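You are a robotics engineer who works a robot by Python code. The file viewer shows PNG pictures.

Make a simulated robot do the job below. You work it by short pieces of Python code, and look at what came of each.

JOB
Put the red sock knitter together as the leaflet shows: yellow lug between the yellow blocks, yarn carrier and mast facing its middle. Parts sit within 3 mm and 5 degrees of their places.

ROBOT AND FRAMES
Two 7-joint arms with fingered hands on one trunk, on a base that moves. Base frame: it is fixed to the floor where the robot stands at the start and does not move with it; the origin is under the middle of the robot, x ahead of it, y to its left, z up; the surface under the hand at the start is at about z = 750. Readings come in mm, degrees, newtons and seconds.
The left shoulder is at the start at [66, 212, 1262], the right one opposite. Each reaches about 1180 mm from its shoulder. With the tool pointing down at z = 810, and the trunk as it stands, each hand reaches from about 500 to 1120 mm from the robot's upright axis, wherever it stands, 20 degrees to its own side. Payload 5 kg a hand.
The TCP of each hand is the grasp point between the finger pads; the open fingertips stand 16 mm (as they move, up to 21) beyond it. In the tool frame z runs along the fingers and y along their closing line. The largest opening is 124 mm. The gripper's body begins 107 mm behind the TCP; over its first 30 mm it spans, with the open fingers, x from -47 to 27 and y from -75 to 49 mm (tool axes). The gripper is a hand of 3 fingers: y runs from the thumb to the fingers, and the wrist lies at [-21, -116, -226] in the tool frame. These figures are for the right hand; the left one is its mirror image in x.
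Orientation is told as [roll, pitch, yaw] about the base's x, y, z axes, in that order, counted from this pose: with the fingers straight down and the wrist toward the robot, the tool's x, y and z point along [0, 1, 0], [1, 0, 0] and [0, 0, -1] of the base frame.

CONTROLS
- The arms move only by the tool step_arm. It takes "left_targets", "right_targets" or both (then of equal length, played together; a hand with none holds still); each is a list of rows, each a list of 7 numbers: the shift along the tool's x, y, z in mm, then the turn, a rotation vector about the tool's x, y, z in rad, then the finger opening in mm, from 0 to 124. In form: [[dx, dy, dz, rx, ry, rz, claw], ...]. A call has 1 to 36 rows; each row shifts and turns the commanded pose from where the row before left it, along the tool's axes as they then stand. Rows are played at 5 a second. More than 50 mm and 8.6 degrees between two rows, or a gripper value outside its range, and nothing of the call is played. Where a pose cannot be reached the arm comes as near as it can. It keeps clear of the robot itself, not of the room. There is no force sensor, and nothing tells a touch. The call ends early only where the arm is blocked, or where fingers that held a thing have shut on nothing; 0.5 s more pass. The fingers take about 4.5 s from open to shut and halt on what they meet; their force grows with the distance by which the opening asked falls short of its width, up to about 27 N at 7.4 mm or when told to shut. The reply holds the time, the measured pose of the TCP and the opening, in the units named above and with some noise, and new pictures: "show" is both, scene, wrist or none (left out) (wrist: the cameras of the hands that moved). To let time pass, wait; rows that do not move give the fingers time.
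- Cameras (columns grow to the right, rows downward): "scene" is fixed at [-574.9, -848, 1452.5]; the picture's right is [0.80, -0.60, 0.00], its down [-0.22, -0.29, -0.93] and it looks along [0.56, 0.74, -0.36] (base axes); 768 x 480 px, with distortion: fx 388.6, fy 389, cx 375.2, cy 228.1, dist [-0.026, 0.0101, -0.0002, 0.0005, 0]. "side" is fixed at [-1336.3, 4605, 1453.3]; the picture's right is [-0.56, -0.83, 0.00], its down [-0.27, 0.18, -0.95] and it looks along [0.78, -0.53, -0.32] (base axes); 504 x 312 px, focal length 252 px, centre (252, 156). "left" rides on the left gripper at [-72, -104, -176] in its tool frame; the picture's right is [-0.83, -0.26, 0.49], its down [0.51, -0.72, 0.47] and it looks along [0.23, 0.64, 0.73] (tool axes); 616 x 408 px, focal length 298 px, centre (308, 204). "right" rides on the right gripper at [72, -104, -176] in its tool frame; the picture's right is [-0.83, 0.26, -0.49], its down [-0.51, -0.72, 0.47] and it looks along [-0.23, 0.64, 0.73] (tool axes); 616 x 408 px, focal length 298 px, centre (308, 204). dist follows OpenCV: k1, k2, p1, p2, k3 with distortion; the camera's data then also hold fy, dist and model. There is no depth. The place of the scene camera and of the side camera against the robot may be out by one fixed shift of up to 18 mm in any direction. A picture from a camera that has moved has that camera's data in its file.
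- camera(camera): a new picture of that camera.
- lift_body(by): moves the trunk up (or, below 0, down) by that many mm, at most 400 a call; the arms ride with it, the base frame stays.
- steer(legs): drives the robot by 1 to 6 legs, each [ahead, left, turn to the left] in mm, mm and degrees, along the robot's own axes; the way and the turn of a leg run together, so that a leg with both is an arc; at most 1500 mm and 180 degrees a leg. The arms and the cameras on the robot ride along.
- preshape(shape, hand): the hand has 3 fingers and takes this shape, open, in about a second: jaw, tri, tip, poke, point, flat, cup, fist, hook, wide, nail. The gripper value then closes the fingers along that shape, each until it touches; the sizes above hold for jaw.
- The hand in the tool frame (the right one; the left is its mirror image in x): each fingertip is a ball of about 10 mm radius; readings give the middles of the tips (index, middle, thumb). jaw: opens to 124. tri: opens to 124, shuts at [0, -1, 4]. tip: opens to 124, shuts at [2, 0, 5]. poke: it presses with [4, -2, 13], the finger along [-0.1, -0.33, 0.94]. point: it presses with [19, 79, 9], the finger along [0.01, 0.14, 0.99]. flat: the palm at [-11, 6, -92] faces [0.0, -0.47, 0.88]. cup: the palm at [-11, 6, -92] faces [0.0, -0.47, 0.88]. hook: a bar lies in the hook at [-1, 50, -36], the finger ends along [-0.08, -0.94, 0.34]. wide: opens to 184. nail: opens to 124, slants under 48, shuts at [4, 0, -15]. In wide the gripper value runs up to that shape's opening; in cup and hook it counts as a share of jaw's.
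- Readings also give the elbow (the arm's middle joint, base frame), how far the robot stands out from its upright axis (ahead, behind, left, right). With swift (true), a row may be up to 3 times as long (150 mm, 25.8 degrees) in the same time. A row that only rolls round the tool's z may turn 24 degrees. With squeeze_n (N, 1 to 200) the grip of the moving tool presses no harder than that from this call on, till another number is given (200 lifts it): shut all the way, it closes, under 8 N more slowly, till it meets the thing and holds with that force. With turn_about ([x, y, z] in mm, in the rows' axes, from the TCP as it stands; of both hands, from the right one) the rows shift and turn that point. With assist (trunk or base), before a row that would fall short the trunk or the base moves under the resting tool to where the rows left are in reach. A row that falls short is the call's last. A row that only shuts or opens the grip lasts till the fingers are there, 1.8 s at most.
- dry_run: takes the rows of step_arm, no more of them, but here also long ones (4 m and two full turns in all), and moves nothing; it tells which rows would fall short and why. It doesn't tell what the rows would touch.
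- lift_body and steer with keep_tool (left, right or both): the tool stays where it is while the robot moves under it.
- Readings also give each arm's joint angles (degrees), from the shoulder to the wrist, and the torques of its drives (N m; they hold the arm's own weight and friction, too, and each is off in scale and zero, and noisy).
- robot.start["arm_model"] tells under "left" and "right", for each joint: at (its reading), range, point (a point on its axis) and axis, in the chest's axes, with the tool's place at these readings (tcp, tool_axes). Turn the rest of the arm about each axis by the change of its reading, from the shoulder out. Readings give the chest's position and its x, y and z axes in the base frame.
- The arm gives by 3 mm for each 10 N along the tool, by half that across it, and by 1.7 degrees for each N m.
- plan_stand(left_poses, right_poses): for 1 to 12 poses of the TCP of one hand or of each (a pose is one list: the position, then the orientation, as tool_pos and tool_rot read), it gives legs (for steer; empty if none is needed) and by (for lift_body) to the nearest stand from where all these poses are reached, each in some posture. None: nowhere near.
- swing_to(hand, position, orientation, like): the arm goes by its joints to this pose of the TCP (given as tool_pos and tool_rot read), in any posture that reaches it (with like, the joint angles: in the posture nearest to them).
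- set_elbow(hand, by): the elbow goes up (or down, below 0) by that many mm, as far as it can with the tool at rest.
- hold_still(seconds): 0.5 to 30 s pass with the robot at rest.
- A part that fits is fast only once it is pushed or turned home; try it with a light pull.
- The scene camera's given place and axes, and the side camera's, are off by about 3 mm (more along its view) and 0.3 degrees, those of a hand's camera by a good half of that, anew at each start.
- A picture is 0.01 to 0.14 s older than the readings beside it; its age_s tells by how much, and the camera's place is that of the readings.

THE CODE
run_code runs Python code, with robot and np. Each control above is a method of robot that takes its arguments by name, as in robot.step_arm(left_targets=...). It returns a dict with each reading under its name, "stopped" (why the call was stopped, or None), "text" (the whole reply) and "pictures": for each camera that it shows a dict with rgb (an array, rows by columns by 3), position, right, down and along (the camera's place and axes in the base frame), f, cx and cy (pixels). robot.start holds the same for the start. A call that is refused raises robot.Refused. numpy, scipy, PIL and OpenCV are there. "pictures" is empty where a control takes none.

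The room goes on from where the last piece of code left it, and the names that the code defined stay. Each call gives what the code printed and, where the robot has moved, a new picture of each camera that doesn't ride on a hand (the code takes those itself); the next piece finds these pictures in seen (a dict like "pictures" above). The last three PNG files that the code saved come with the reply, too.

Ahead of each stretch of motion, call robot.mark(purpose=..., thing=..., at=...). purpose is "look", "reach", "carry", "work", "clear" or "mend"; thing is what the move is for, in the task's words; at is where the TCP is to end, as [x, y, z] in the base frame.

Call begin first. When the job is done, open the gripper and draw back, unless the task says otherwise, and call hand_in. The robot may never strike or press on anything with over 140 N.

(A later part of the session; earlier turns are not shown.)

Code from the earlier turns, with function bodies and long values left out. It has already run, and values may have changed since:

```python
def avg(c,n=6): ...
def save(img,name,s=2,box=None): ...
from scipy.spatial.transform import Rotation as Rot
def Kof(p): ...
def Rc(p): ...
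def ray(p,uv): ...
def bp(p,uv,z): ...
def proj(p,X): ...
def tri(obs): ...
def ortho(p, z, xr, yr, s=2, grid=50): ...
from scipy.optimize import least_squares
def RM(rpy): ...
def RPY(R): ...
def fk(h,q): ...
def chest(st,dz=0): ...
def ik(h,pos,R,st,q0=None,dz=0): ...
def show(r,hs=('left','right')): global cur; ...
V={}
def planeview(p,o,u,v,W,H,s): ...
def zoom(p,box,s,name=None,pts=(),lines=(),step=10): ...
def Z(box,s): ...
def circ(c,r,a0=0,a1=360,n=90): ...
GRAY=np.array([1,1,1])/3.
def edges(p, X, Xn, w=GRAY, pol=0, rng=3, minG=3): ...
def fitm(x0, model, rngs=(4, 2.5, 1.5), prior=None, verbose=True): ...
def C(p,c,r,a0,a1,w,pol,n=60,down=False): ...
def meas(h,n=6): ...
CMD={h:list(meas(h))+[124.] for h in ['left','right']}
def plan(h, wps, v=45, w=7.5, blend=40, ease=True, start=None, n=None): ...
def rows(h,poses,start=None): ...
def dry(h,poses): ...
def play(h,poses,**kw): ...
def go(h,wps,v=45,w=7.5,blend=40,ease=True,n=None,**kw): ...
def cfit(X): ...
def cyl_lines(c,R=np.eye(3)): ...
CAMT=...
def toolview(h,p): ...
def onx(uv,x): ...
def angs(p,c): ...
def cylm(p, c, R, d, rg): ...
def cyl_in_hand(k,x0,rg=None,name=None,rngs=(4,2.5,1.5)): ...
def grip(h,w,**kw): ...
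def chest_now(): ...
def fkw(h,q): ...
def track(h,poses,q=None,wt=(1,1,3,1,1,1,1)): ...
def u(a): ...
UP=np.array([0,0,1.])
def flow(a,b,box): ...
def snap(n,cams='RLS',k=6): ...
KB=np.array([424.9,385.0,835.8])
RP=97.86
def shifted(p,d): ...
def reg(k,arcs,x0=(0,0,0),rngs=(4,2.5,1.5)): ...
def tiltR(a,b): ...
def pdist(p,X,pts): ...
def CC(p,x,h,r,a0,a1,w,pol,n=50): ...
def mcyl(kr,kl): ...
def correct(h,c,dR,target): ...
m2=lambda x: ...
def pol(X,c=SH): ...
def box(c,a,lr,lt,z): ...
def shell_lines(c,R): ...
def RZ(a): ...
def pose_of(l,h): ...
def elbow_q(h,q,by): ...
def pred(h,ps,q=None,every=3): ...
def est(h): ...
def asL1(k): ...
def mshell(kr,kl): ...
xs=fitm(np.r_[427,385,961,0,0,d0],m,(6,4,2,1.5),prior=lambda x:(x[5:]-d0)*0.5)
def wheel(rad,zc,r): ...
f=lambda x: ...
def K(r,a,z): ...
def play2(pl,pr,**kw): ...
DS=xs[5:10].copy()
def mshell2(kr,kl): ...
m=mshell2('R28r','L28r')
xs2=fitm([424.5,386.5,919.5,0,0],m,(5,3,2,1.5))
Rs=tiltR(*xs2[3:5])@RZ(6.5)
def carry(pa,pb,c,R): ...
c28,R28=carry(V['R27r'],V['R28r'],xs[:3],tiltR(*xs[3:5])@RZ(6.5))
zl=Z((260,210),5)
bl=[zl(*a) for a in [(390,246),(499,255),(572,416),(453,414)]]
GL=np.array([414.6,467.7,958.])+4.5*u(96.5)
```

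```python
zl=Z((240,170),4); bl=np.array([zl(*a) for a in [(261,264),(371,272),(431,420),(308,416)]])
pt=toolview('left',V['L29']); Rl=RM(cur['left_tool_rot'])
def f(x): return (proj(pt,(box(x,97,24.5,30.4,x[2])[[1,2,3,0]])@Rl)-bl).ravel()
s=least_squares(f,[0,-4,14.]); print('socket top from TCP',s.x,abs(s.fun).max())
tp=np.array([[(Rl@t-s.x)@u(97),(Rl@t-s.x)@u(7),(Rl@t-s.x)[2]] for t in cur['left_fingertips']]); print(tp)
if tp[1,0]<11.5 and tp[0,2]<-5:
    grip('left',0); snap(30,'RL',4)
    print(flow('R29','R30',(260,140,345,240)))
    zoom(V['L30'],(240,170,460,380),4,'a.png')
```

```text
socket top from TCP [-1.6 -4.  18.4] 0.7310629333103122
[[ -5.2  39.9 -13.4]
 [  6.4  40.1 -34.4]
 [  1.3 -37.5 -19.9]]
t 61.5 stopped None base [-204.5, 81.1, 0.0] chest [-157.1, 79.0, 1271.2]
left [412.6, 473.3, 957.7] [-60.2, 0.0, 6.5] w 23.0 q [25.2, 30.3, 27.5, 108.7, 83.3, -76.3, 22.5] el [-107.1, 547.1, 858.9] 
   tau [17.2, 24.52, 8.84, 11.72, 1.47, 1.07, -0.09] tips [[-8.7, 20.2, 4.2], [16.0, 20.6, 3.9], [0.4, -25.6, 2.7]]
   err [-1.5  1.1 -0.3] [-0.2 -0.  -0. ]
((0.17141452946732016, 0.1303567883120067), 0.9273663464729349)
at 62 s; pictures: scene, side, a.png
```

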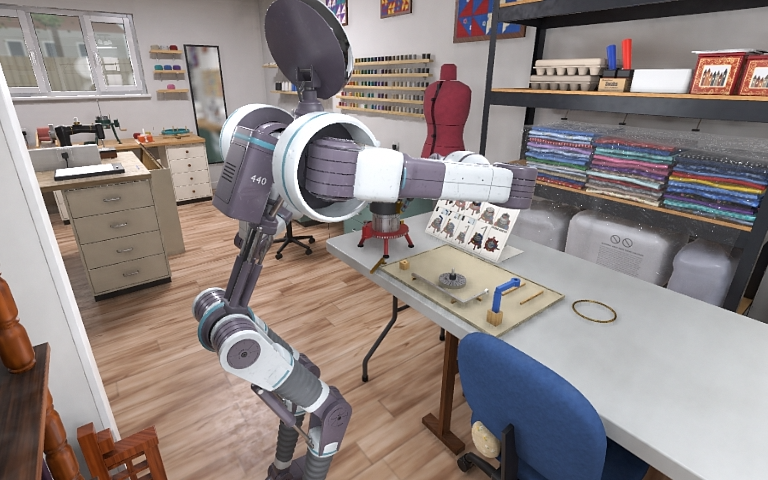

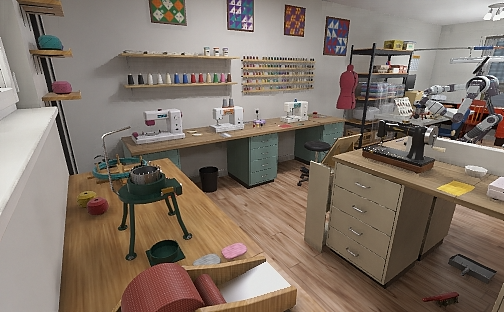

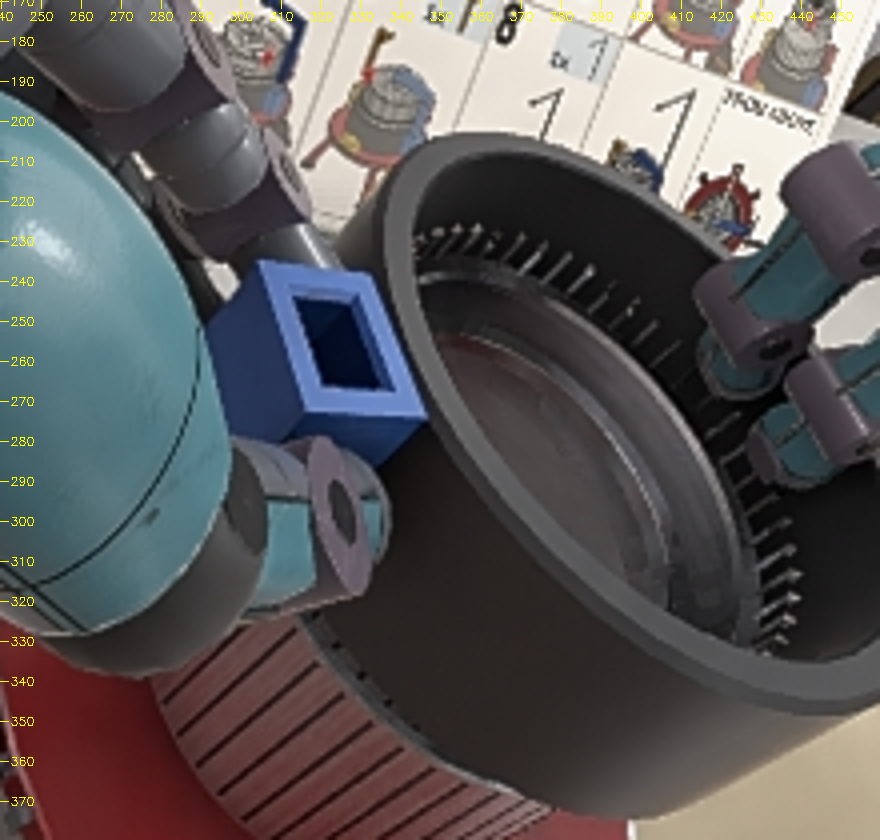

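```python
robot.mark(purpose='carry',thing='cam shell down the cylinder, lug between the yellow blocks',at=(GL-82*UP).tolist())
grip('right',58); snap(31,'RL',6)
reg('R31',[(140,170),(205,345)],x0=(-2,3,2))
V['L30k']=dict(V['L30'],position=V['L30']['position']+(V['L28r']['position']-V['L28']['position']))
zoom(V['R31r'],(130,130,390,400),4,'a.png',lines=shell_lines(c28,R28)+[circ(KB,RP)])
zoom(V['L31'],(240,170,480,408),4,'b.png')
print(flow('L30','L31',(300,230,350,280)),flow('L30','L31',(400,310,480,380)))
```

```text
t 63.1 stopped None base [-204.5, 81.1, 0.0] chest [-156.3, 78.5, 1271.9]
right [428.4, 311.4, 957.5] [0.4, -16.8, 96.5] w 57.5 q [105.4, 21.3, -92.1, 94.4, 111.7, -37.9, -39.2] el [314.3, -274.7, 1183.3] 
   tau [39.09, 3.2, 19.73, 3.03, 1.49, 1.66, 0.7] tips [[9.6, 37.3, 4.2], [-15.9, 38.9, 4.3], [0.4, -39.1, 3.1]]
   err [-1.   0.8  0.3] [-0.  -0.2  0.1]
fit [-3.13, 3.72, 2.96] [(40, 0.25), (36, 0.13)]
((0.14021921612066635, 0.8007418981353496), 0.7203768294840845) ((0.6555170317861894, -0.8168450259071207), 0.32310095111433934)
at 63 s; pictures: scene, side, a.png, b.png
```

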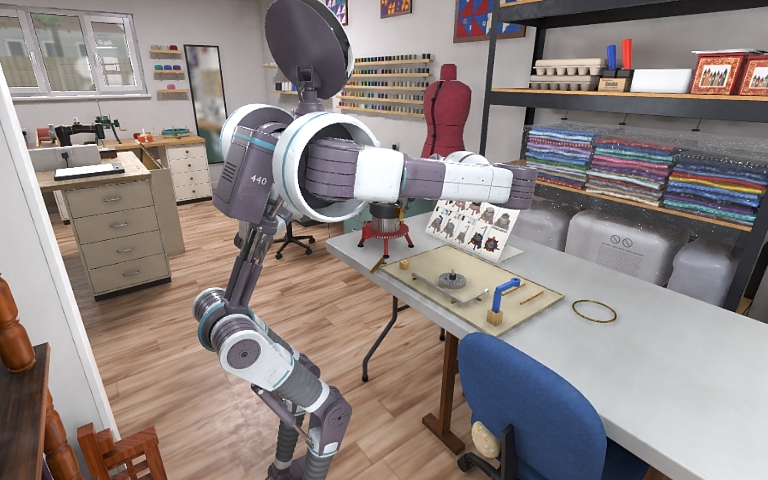

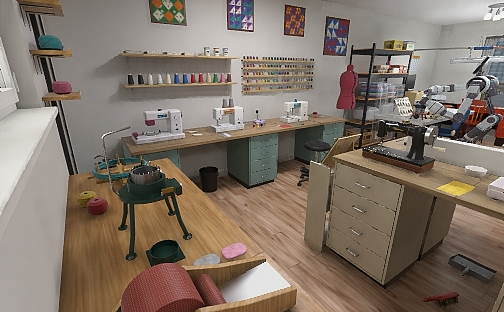

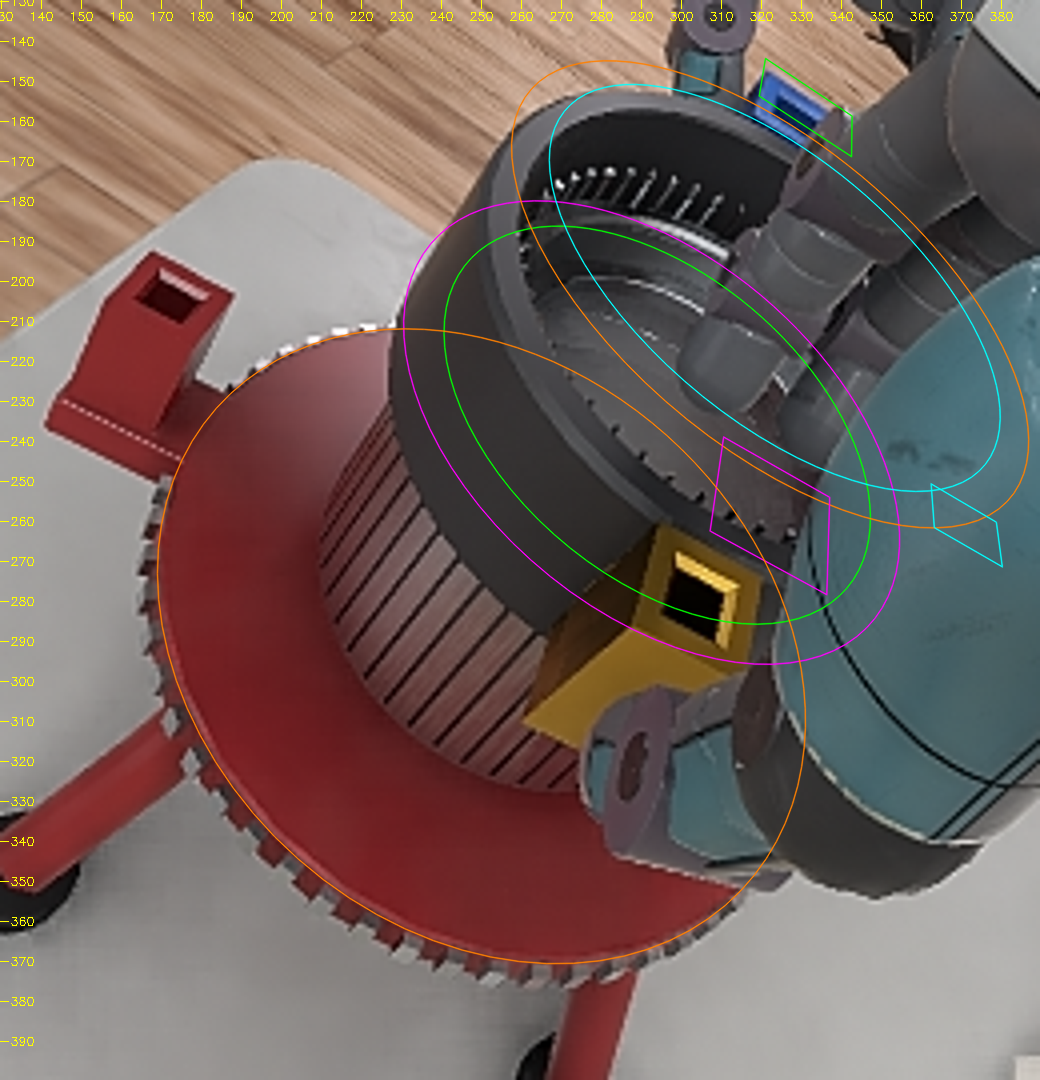

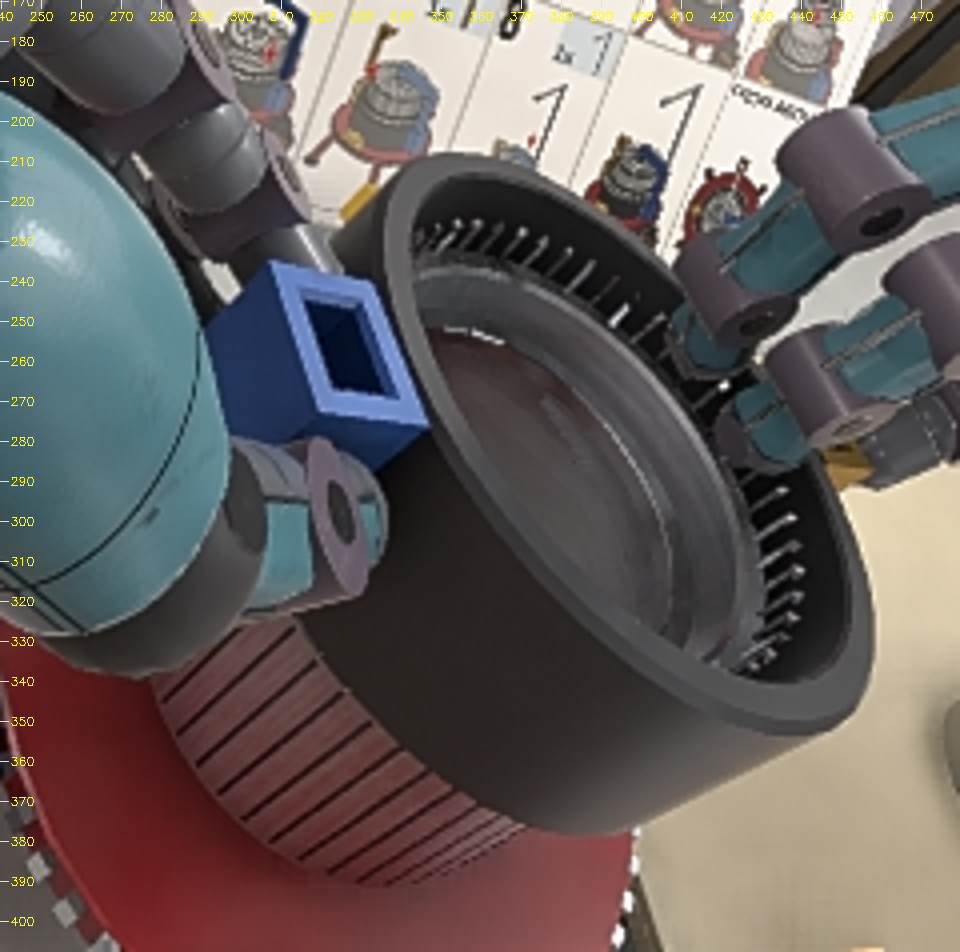

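```python
dL=V['L28r']['position']-V['L28']['position']; V['L31r']=shifted(V['L31'],dL)
def xR(x): return tiltR(x[3],x[4])@RZ(x[5])
BLc=box(82.5*u(90),90,24.5,30.4,52.5)[:4]
def fit_picks(x0,pk,pp):
    def f(x):
        R=xR(x); o=[pdist(V[k],circ((0,0,h),r,n=180)@R.T+x[:3],pt) for k,h,r,pt in pk]
        o+=[(proj(V[k],np.array(X)@R.T+x[:3])-np.array(pt)).ravel() for k,X,pt in pp]
        return np.concatenate(o)
    s=least_squares(f,np.array(x0,float)); print('picks',s.x,abs(s.fun).mean().round(2)); return s.x
zl=Z((240,170),4); zr=Z((130,130),4)
pk=[('L31r',0,69.5,[zl(*a) for a in [(300,620),(350,692),(420,762),(520,820),(600,833)]]),('L31r',49.9,69.1,[zl(*a) for a in [(420,160),(460,152),(560,180),(650,240),(850,520),(875,640)]]),
('R31r',0,69.5,[zr(*a) for a in [(390,400),(420,495),(480,582),(540,634)]]),('R31r',49.9,69.1,[zr(*a) for a in [(520,120),(570,96),(620,90),(690,96)]])]
pp=[('L31r',BLc[[1,2,3,0]],[zl(*a) for a in [(273,260),(375,279),(432,430),(318,420)]])]
x31=fit_picks([423,387,908,7,0,7],pk,pp)
zoom(V['R31r'],(130,130,390,400),4,'a.png',lines=shell_lines(x31[:3],xR(x31))+[circ(K(0,0,837.5),60)])
zoom(V['L31r'],(240,170,480,408),4,'b.png',lines=shell_lines(x31[:3],xR(x31))+[circ(K(0,0,837.5),60),circ(K(0,0,837.5+79.3),43.9)])
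```

```text
picks [422.9 388.2 908.1   6.3  -0.1   7.3] 0.56
at 63 s; pictures: a.png, b.png
```

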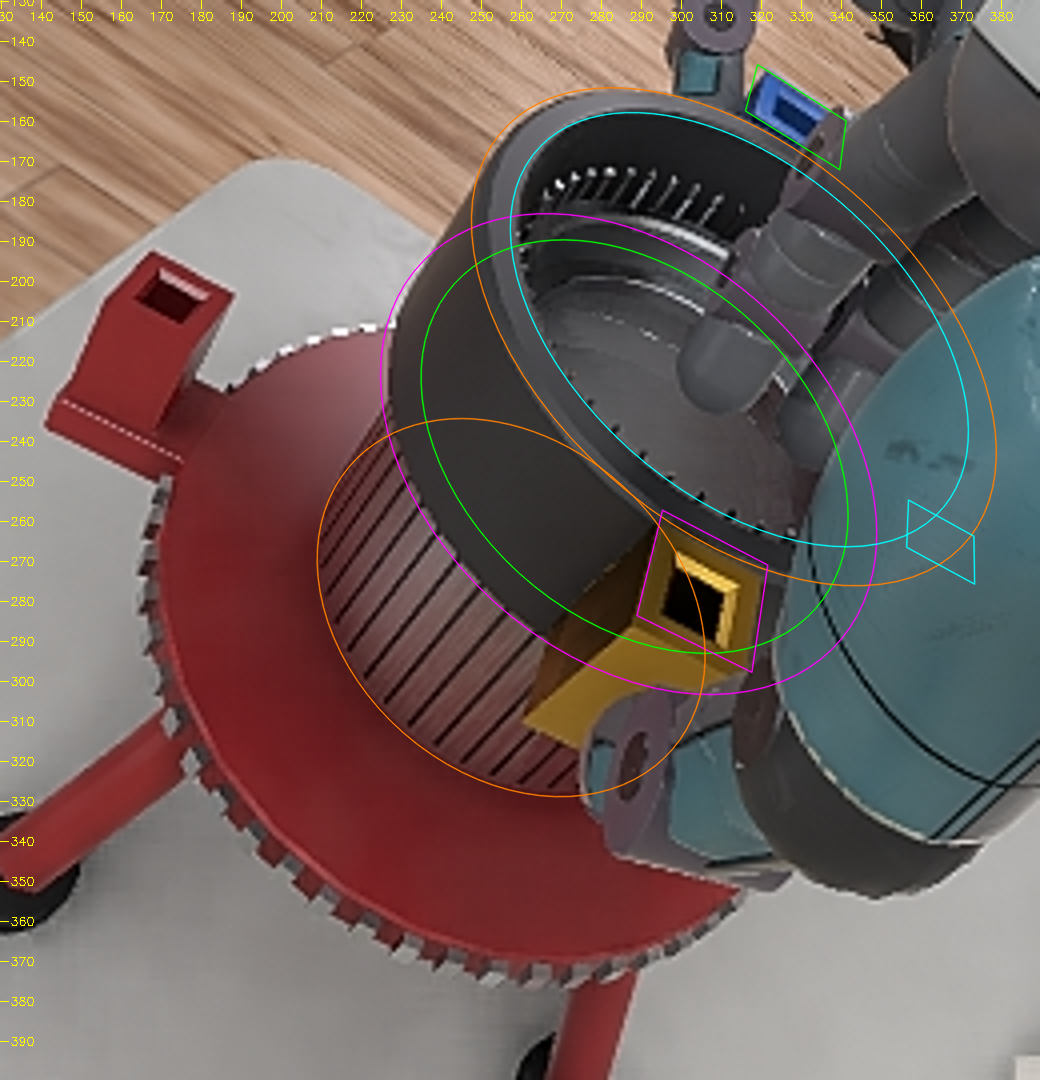

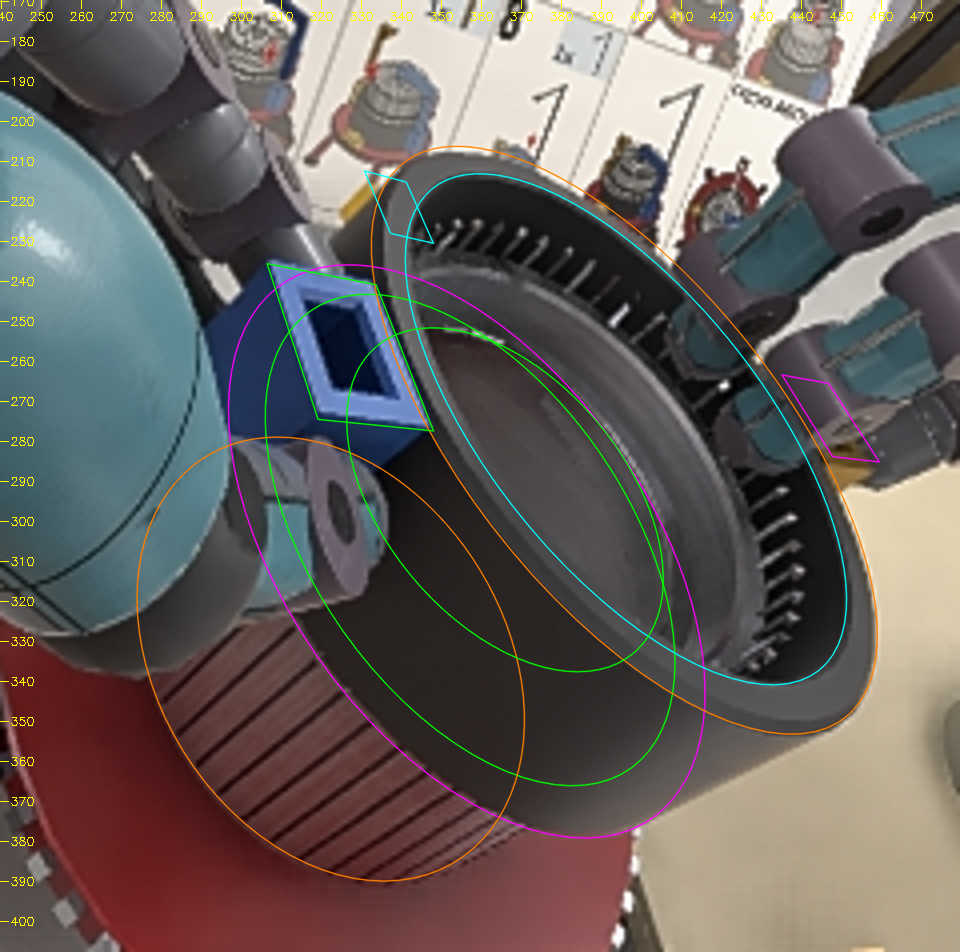

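```python
tg=correct('left',x31[:3],RZ(6.7)@xR(x31).T,K(0,0,900.5)); print(tg[0],RPY(tg[1]),CMD['left'][0])
ps=plan('left',[tg],n=5,ease=False); ps+=[(tg[0]-d*UP,tg[1],0.) for d in (3,6,10,14,17)]
play('left',ps); snap(32,'RL',6)
reg('R32',[(140,170),(205,345)],x0=(-3,3,2.5)); V['L32r']=shifted(V['L32'],dL)
c=K(0,0,884)
zoom(V['R32r'],(130,130,390,400),4,'a.png',lines=shell_lines(c,RZ(6.6))+[circ(K(0,0,837.5),60)])
zoom(V['L32r'],(240,170,480,408),4,'b.png',lines=shell_lines(c,RZ(6.6))+[circ(K(0,0,837.5),60),circ(K(0,0,837.5+79.3),43.9)])
```

```text
[417.1 474.1 940.9] [-66.3   0.8   5.8] [414.1 472.2 958. ]
t 65.5 stopped None base [-204.5, 81.1, 0.0] chest [-156.4, 78.3, 1272.0]
left [417.1, 472.7, 920.7] [-65.9, 0.9, 6.1] w 22.7 q [25.1, 26.8, 27.8, 103.5, 86.6, -76.2, 18.3] el [-106.3, 521.5, 843.8] 
   tau [20.62, 26.42, 10.07, 14.66, 2.04, 2.16, 0.2] tips [[-8.7, 20.2, 4.2], [15.1, 20.2, 4.1], [0.3, -25.2, 3.3]]
   err [-0.  -1.4 -3.2] [0.4 0.2 0.3]
fit [-3.33, 3.79, 3.08] [(39, 0.14), (36, 0.15)]
at 66 s; pictures: scene, side, a.png, b.png
```

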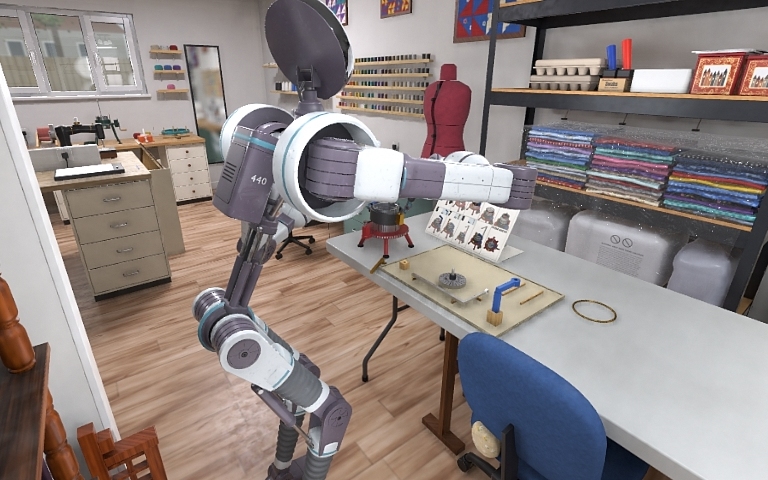

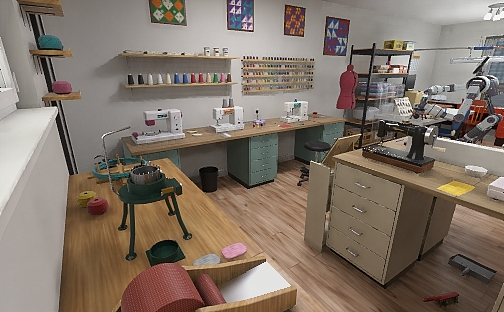

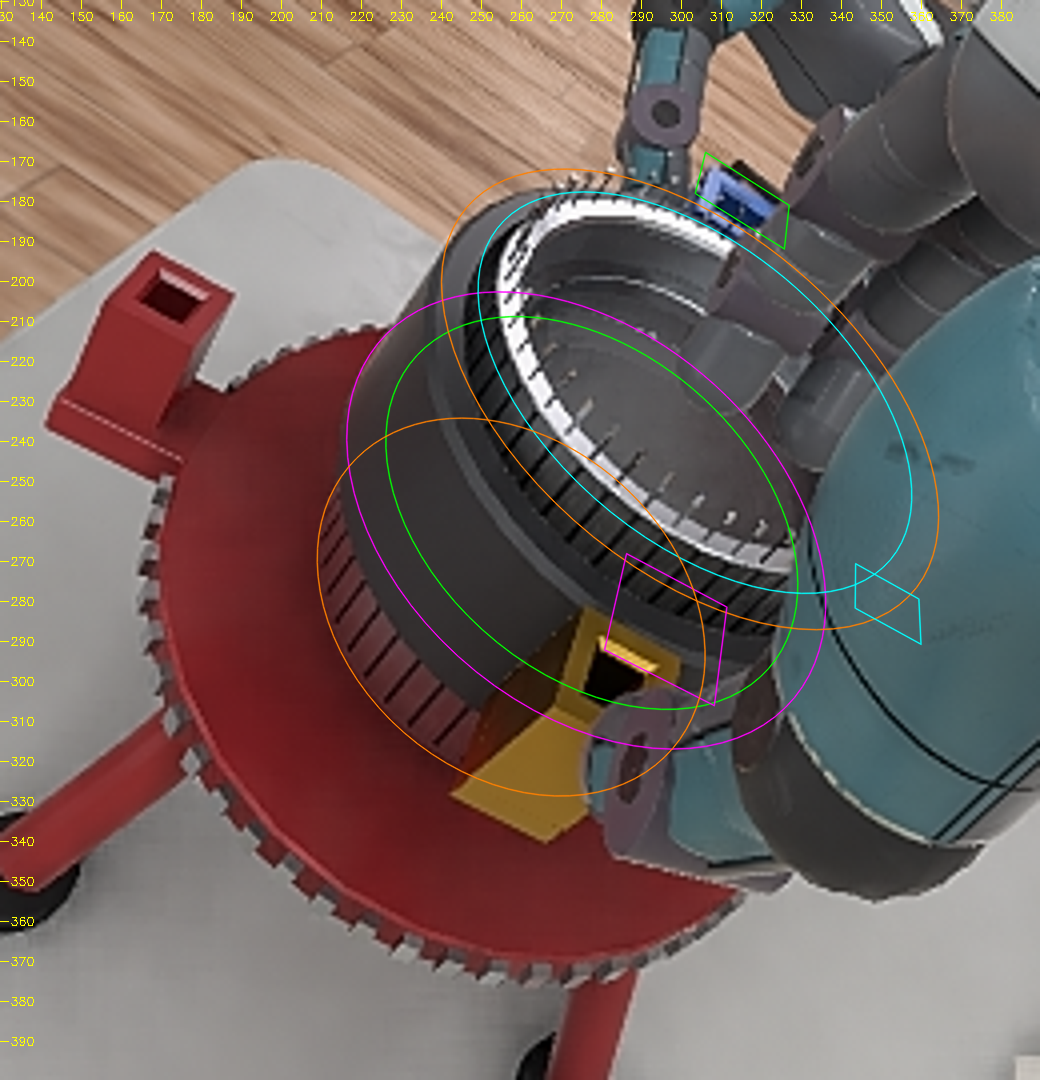

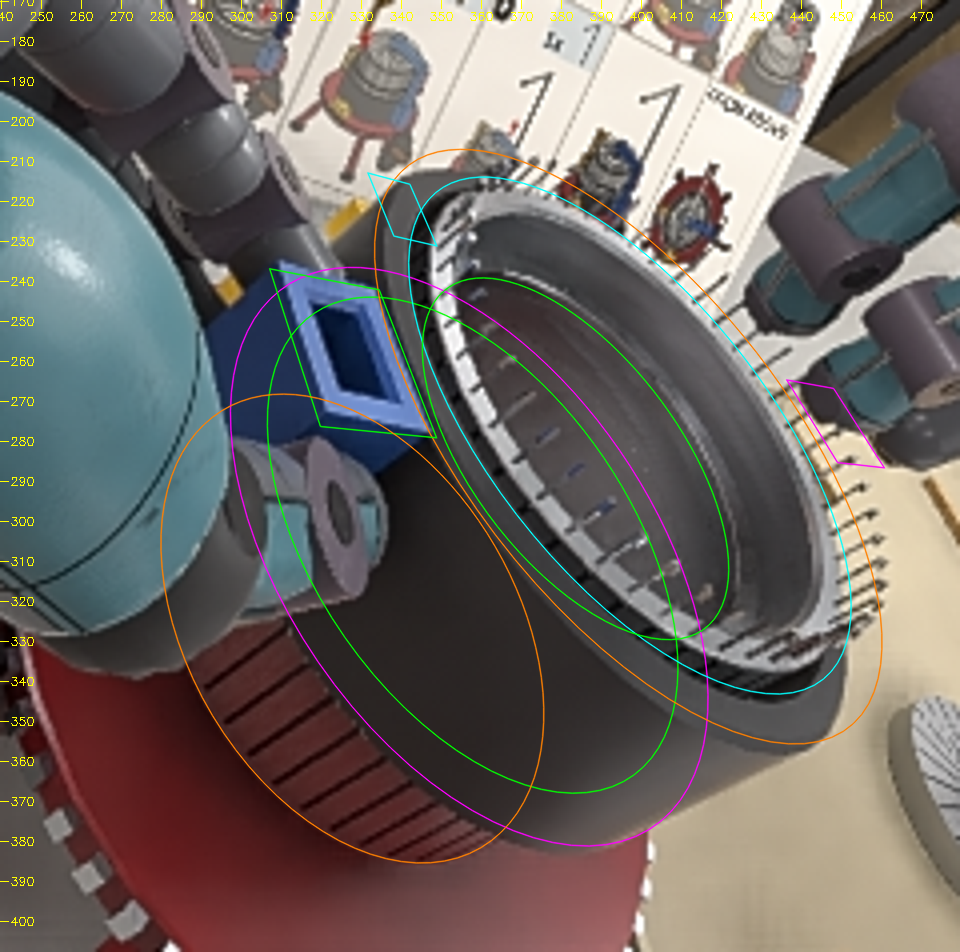

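```python
reg('L32',[(122,165),(205,222)],x0=(0,0,2))
pk=[('L32r',0,69.5,[zl(*a) for a in [(292,622),(335,700),(400,775),(490,838),(560,851)]]),('L32r',49.9,69.1,[zl(*a) for a in [(400,176),(430,169),(843,700)]]),
('R32r',0,69.5,[zr(*a) for a in [(340,480),(365,570),(420,652),(478,706)]]),('R32r',49.9,69.1,[zr(*a) for a in [(470,212),(510,192)]])]
pp=[('L32r',BLc[[1,2,3,0]],[zl(*a) for a in [(280,260),(376,287),(432,437),(324,420)]])]
x32=fit_picks([424,386,876,4,0,7],pk,pp)
R32=xR(x32); print('lug',pol(x32[:3]+R32@[85,0,1],KB),'blue',pol(x32[:3]+R32@[0,82.5,35],KB))
print(flow('R31','R32',(140,190,215,330)))
zoom(V['R32r'],(130,130,390,400),4,'a.png',lines=shell_lines(x32[:3],R32)+[circ(K(0,0,837.5),60),circ(K(0,0,837.5+96.2),56.9)])
zoom(V['L32r'],(240,170,480,408),4,'b.png',lines=shell_lines(x32[:3],R32)+[circ(K(0,0,837.5),60),circ(K(0,0,837.5+96.2),56.9)])
```

```text
fit [-0.37, -0.67, 2.33] [(14, 0.1), (7, 0.13)]
picks [424.9 386.4 877.4   3.4   0.1   5.2] 0.62
lug [[ 85.2   6.1 878.6]] blue [[ 81.6  95.2 917.2]]
((0.5905912380017426, -0.18466350706042078), 0.9364302384363306)
at 66 s; pictures: a.png, b.png
```

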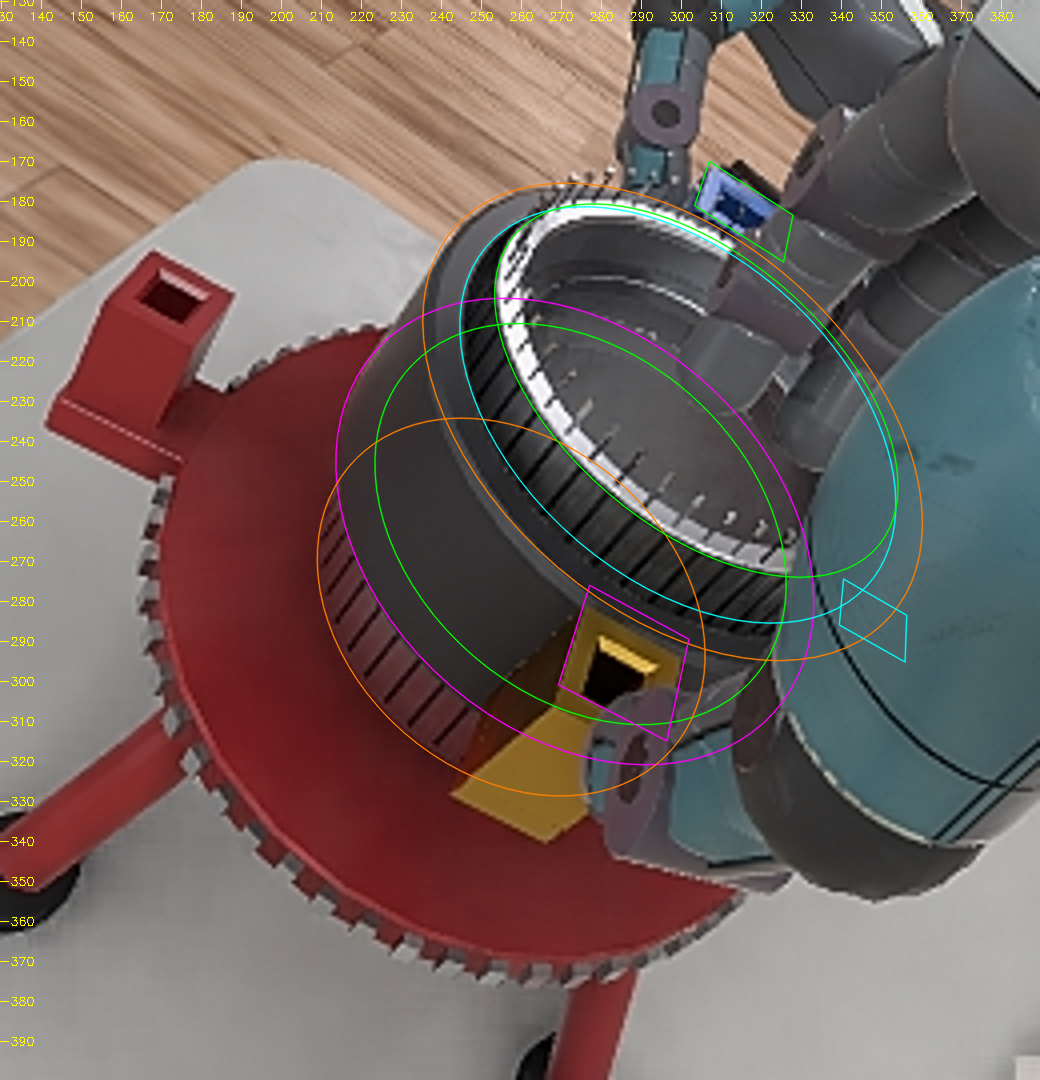

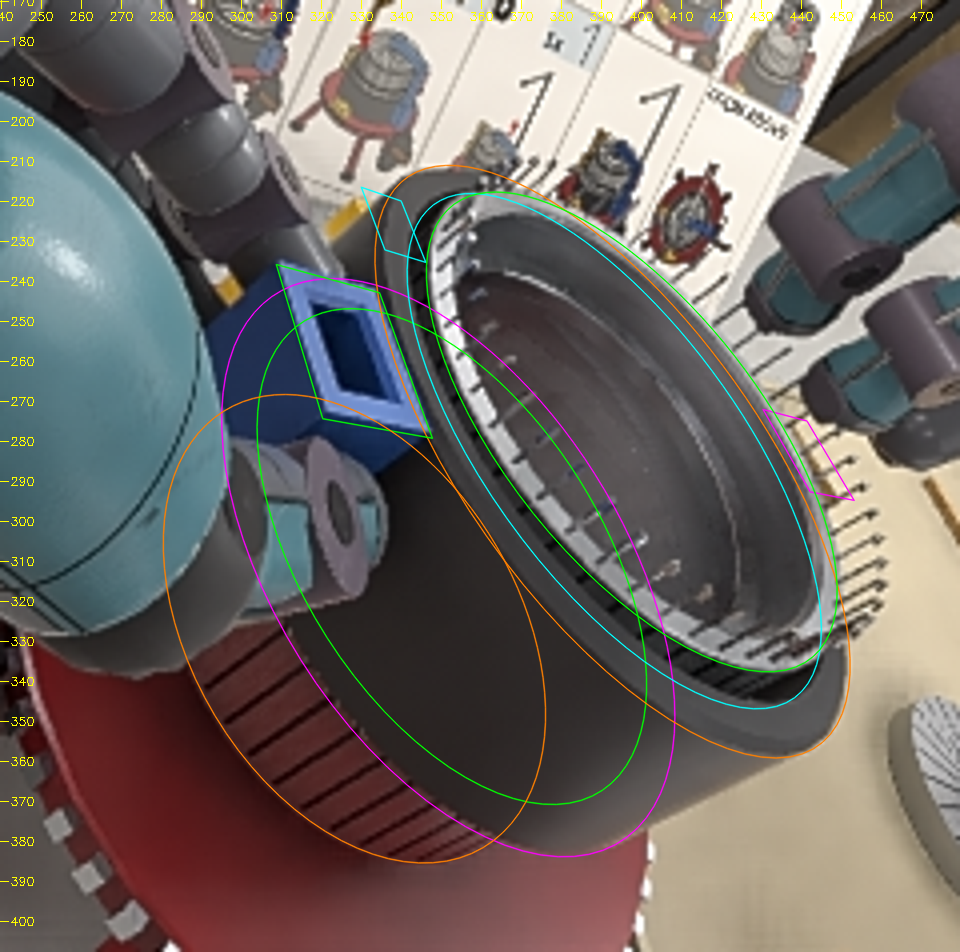

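```python
p=CMD['left'][0]+1.6*u(186.5)+0.5*u(96.5); Rn=Rot.from_rotvec(np.radians(-2)*u(6.5)).as_matrix()@RZ(0.8)@CMD['left'][1]
ps=plan('left',[(p-20*UP,Rn,None)],n=4,ease=False)+[(p-d*UP,Rn,0.) for d in (24,28,32,36,40,44,47,48.5)]
play('left',ps); snap(33,'RLS',6)
reg('R33',[(145,170),(205,340)],x0=(-3,3,2.5)); reg('L33',[(125,165),(205,222)],x0=(0,0,2))
c=K(0,0,837.5)
zoom(V['R33r'],(130,130,390,400),4,'a.png',lines=shell_lines(c,RZ(6.6))+[circ(K(0,0,837.5+96.2),56.9)])
zoom(V['L33r'],(240,170,480,408),4,'b.png',lines=shell_lines(c,RZ(6.6))+[circ(K(0,0,837.5+96.2),56.9)])
```

```text
t 68.3 stopped None base [-204.5, 81.1, 0.0] chest [-156.8, 78.5, 1272.1]
left [414.7, 475.9, 877.6] [-68.3, 0.6, 6.6] w 22.6 q [23.9, 24.3, 27.9, 99.2, 88.1, -74.7, 12.7] el [-119.4, 504.0, 836.2] 
   tau [16.52, 22.48, 6.38, 13.12, 1.77, 0.66, -0.25] tips [[-8.7, 20.2, 4.2], [15.1, 20.3, 4.5], [0.8, -25.2, 3.0]]
   err [-0.8  1.5  2.2] [-0.  -0.2 -0. ]
fit [-3.22, 3.74, 2.99] [(40, 0.12), (36, 0.11)]
fit [-0.91, -1.84, 1.86] [(24, 0.13), (29, 0.13)]
at 68 s; pictures: scene, side, a.png, b.png
```

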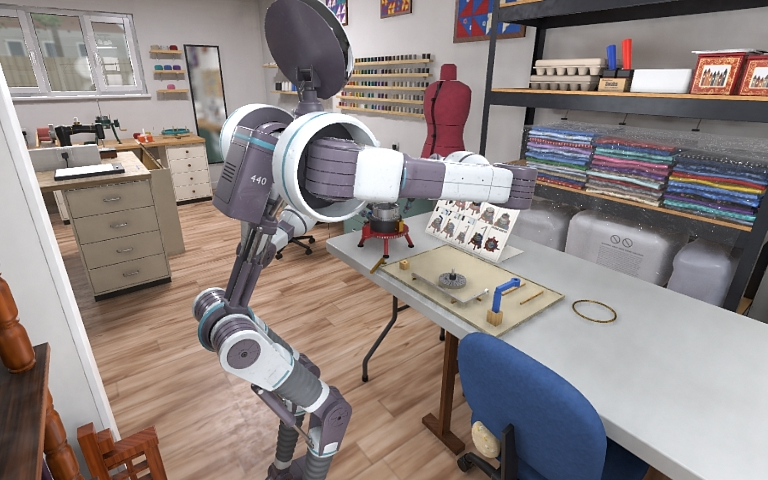

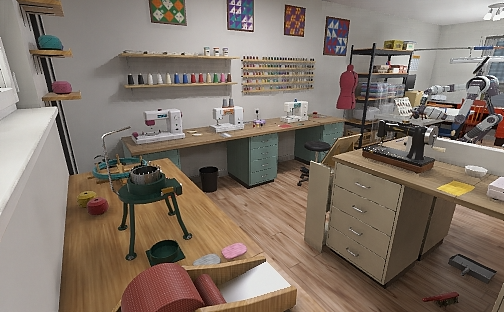

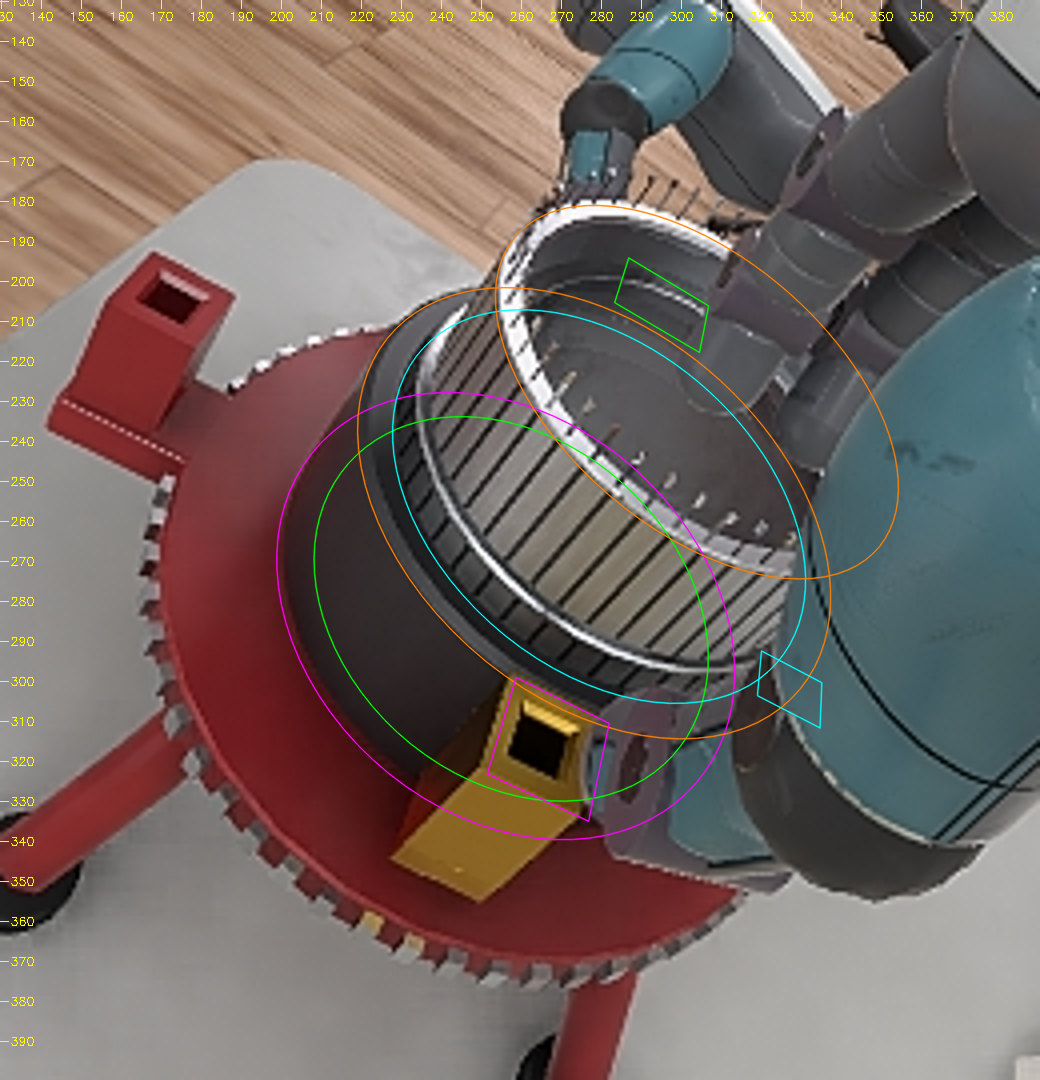

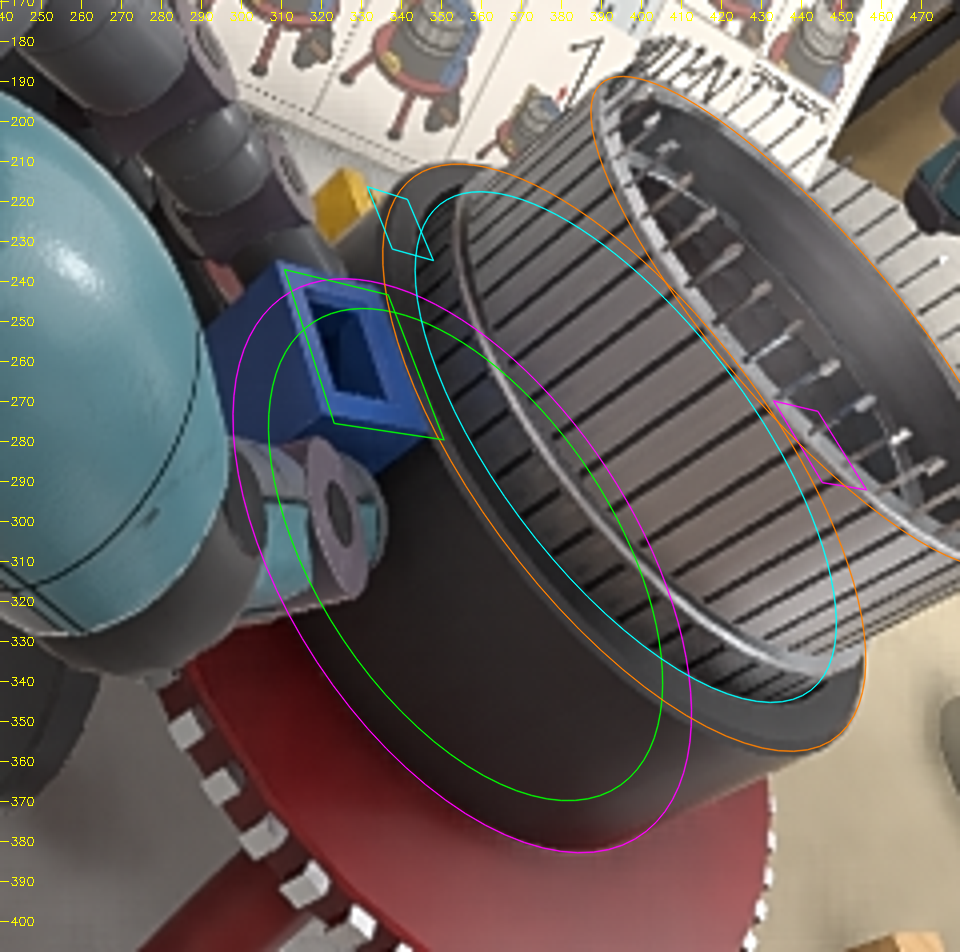

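```python
def camat(h,p,R):
    R=RM(R) if np.ndim(R)==1 else R; c=CAMT[h]
    return dict(c,position=np.array(p)+R@c['position'],right=R@c['right'],down=R@c['down'],along=R@c['along'])
PL=np.array([370,610,1000.]); oL=(-50,0,3)
print(proj(camat('left',PL,oL),[K(0,0,935),K(82,96.5,890),K(82,96.5,990),K(0,0,1020),K(98,186,837),K(98,140,837),K(118,186.5,872),K(90,6.5,850),K(98,96,837)]))
robot.mark(purpose='clear',thing='cam shell',at=PL.tolist())
play('left',[(CMD['left'][0]+1.5*UP,CMD['left'][1],50.),(CMD['left'][0]+1.5*UP,CMD['left'][1],52.)])
psl=plan('left',[(CMD['left'][0]-50*CMD['left'][1][:,2]+8*UP,None,52),(PL,oL,52)])
psr=plan('right',[(CMD['right'][0]+30*UP,None,58),((450,200,1010),(0,-12,80),58)],n=len(psl))
pred('left',psl);pred('right',psr)
play2(psl,psr); snap(34)
save(V['R34']['rgb'],'a.png',2);save(V['L34']['rgb'],'b.png',2)
```

```text
[[446.6 257.1]
 [378.5 284. ]
 [425.1 233. ]
 [495.7 211.6]
 [444.7 366. ]
 [390.4 354.1]
 [474.3 373.8]
 [380.9 241.3]
 [349.8 305.7]]
t 69.7 stopped None base [-204.5, 81.1, 0.0] chest [-157.8, 79.7, 1272.2]
left [415.8, 475.2, 877.8] [-68.3, 0.9, 6.4] w 51.9 q [24.0, 24.4, 27.9, 99.2, 88.2, -74.8, 12.9] el [-115.4, 503.3, 836.3] 
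   tau [17.3, 23.54, 6.0, 12.56, 1.66, 1.03, -0.04] tips [[-8.2, 36.4, 5.3], [16.4, 35.7, 4.8], [0.0, -36.6, 3.0]]
   err [0.3 0.8 0.9] [-0.   0.1 -0.2]
2 tcp [403. 535. 920.] q [ 25.  30.  31.  98.  91. -79.  13.] el [-111.  549.  860.] wr [267. 736. 997.] margin 36 err 0.0
5 tcp [374. 602. 991.] q [ 25.  41.  35. 100.  90. -85.  13.] el [-114.  622.  917.] wr [ 247.  785. 1114.] margin 30 err 0.0
6 tcp [ 370.  610. 1000.] q [ 24.  42.  36. 101.  90. -86.  13.] el [-114.  630.  925.] wr [ 245.  790. 1129.] margin 29 err 0.0
2 tcp [435. 283. 992.] q [110.  25. -93.  98. 110. -37. -32.] el [ 307. -300. 1218.] wr [ 465.  112. 1178.] margin 46 err 0.0
5 tcp [ 448.  209. 1008.] q [116.  33. -99. 106. 101. -34. -16.] el [ 282. -361. 1266.] wr [ 445.   46. 1203.] margin 38 err 0.0
6 tcp [ 450.  200. 1010.] q [117.  34. -99. 106.  99. -33. -13.] el [ 278. -368. 1271.] wr [ 443.   39. 1207.] margin 38 err 0.0
t 72.4 stopped None base [-204.5, 81.1, 0.0] chest [-157.9, 79.7, 1272.5]
left [371.0, 611.1, 1000.2] [-50.0, -0.1, 3.0] w 52.5 q [24.7, 42.4, 36.1, 100.4, 90.2, -86.3, 13.2] el [-115.0, 629.0, 922.3] 
   tau [15.8, 32.82, 9.67, 10.57, 1.41, 1.05, 0.11] tips [[-8.2, 36.4, 5.3], [16.4, 35.7, 4.8], [0.0, -36.6, 3.0]]
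right [450.0, 199.6, 1011.6] [0.0, -11.9, 79.9] w 57.6 q [116.7, 33.7, -98.7, 106.5, 98.5, -33.8, -12.5] el [278.9, -369.1, 1268.4] 
   tau [37.2, 4.2, 20.95, 0.41, 1.07, 1.97, 0.73] tips [[9.6, 37.3, 4.2], [-15.9, 38.9, 4.3], [0.4, -39.1, 3.1]]
   err left [1.  1.1 0.2] [ 0.  -0.1 -0. ]
   err right [-0.  -0.4  1.6] [-0.1  0.  -0.1]
at 72 s; pictures: scene, side, a.png, b.png
```

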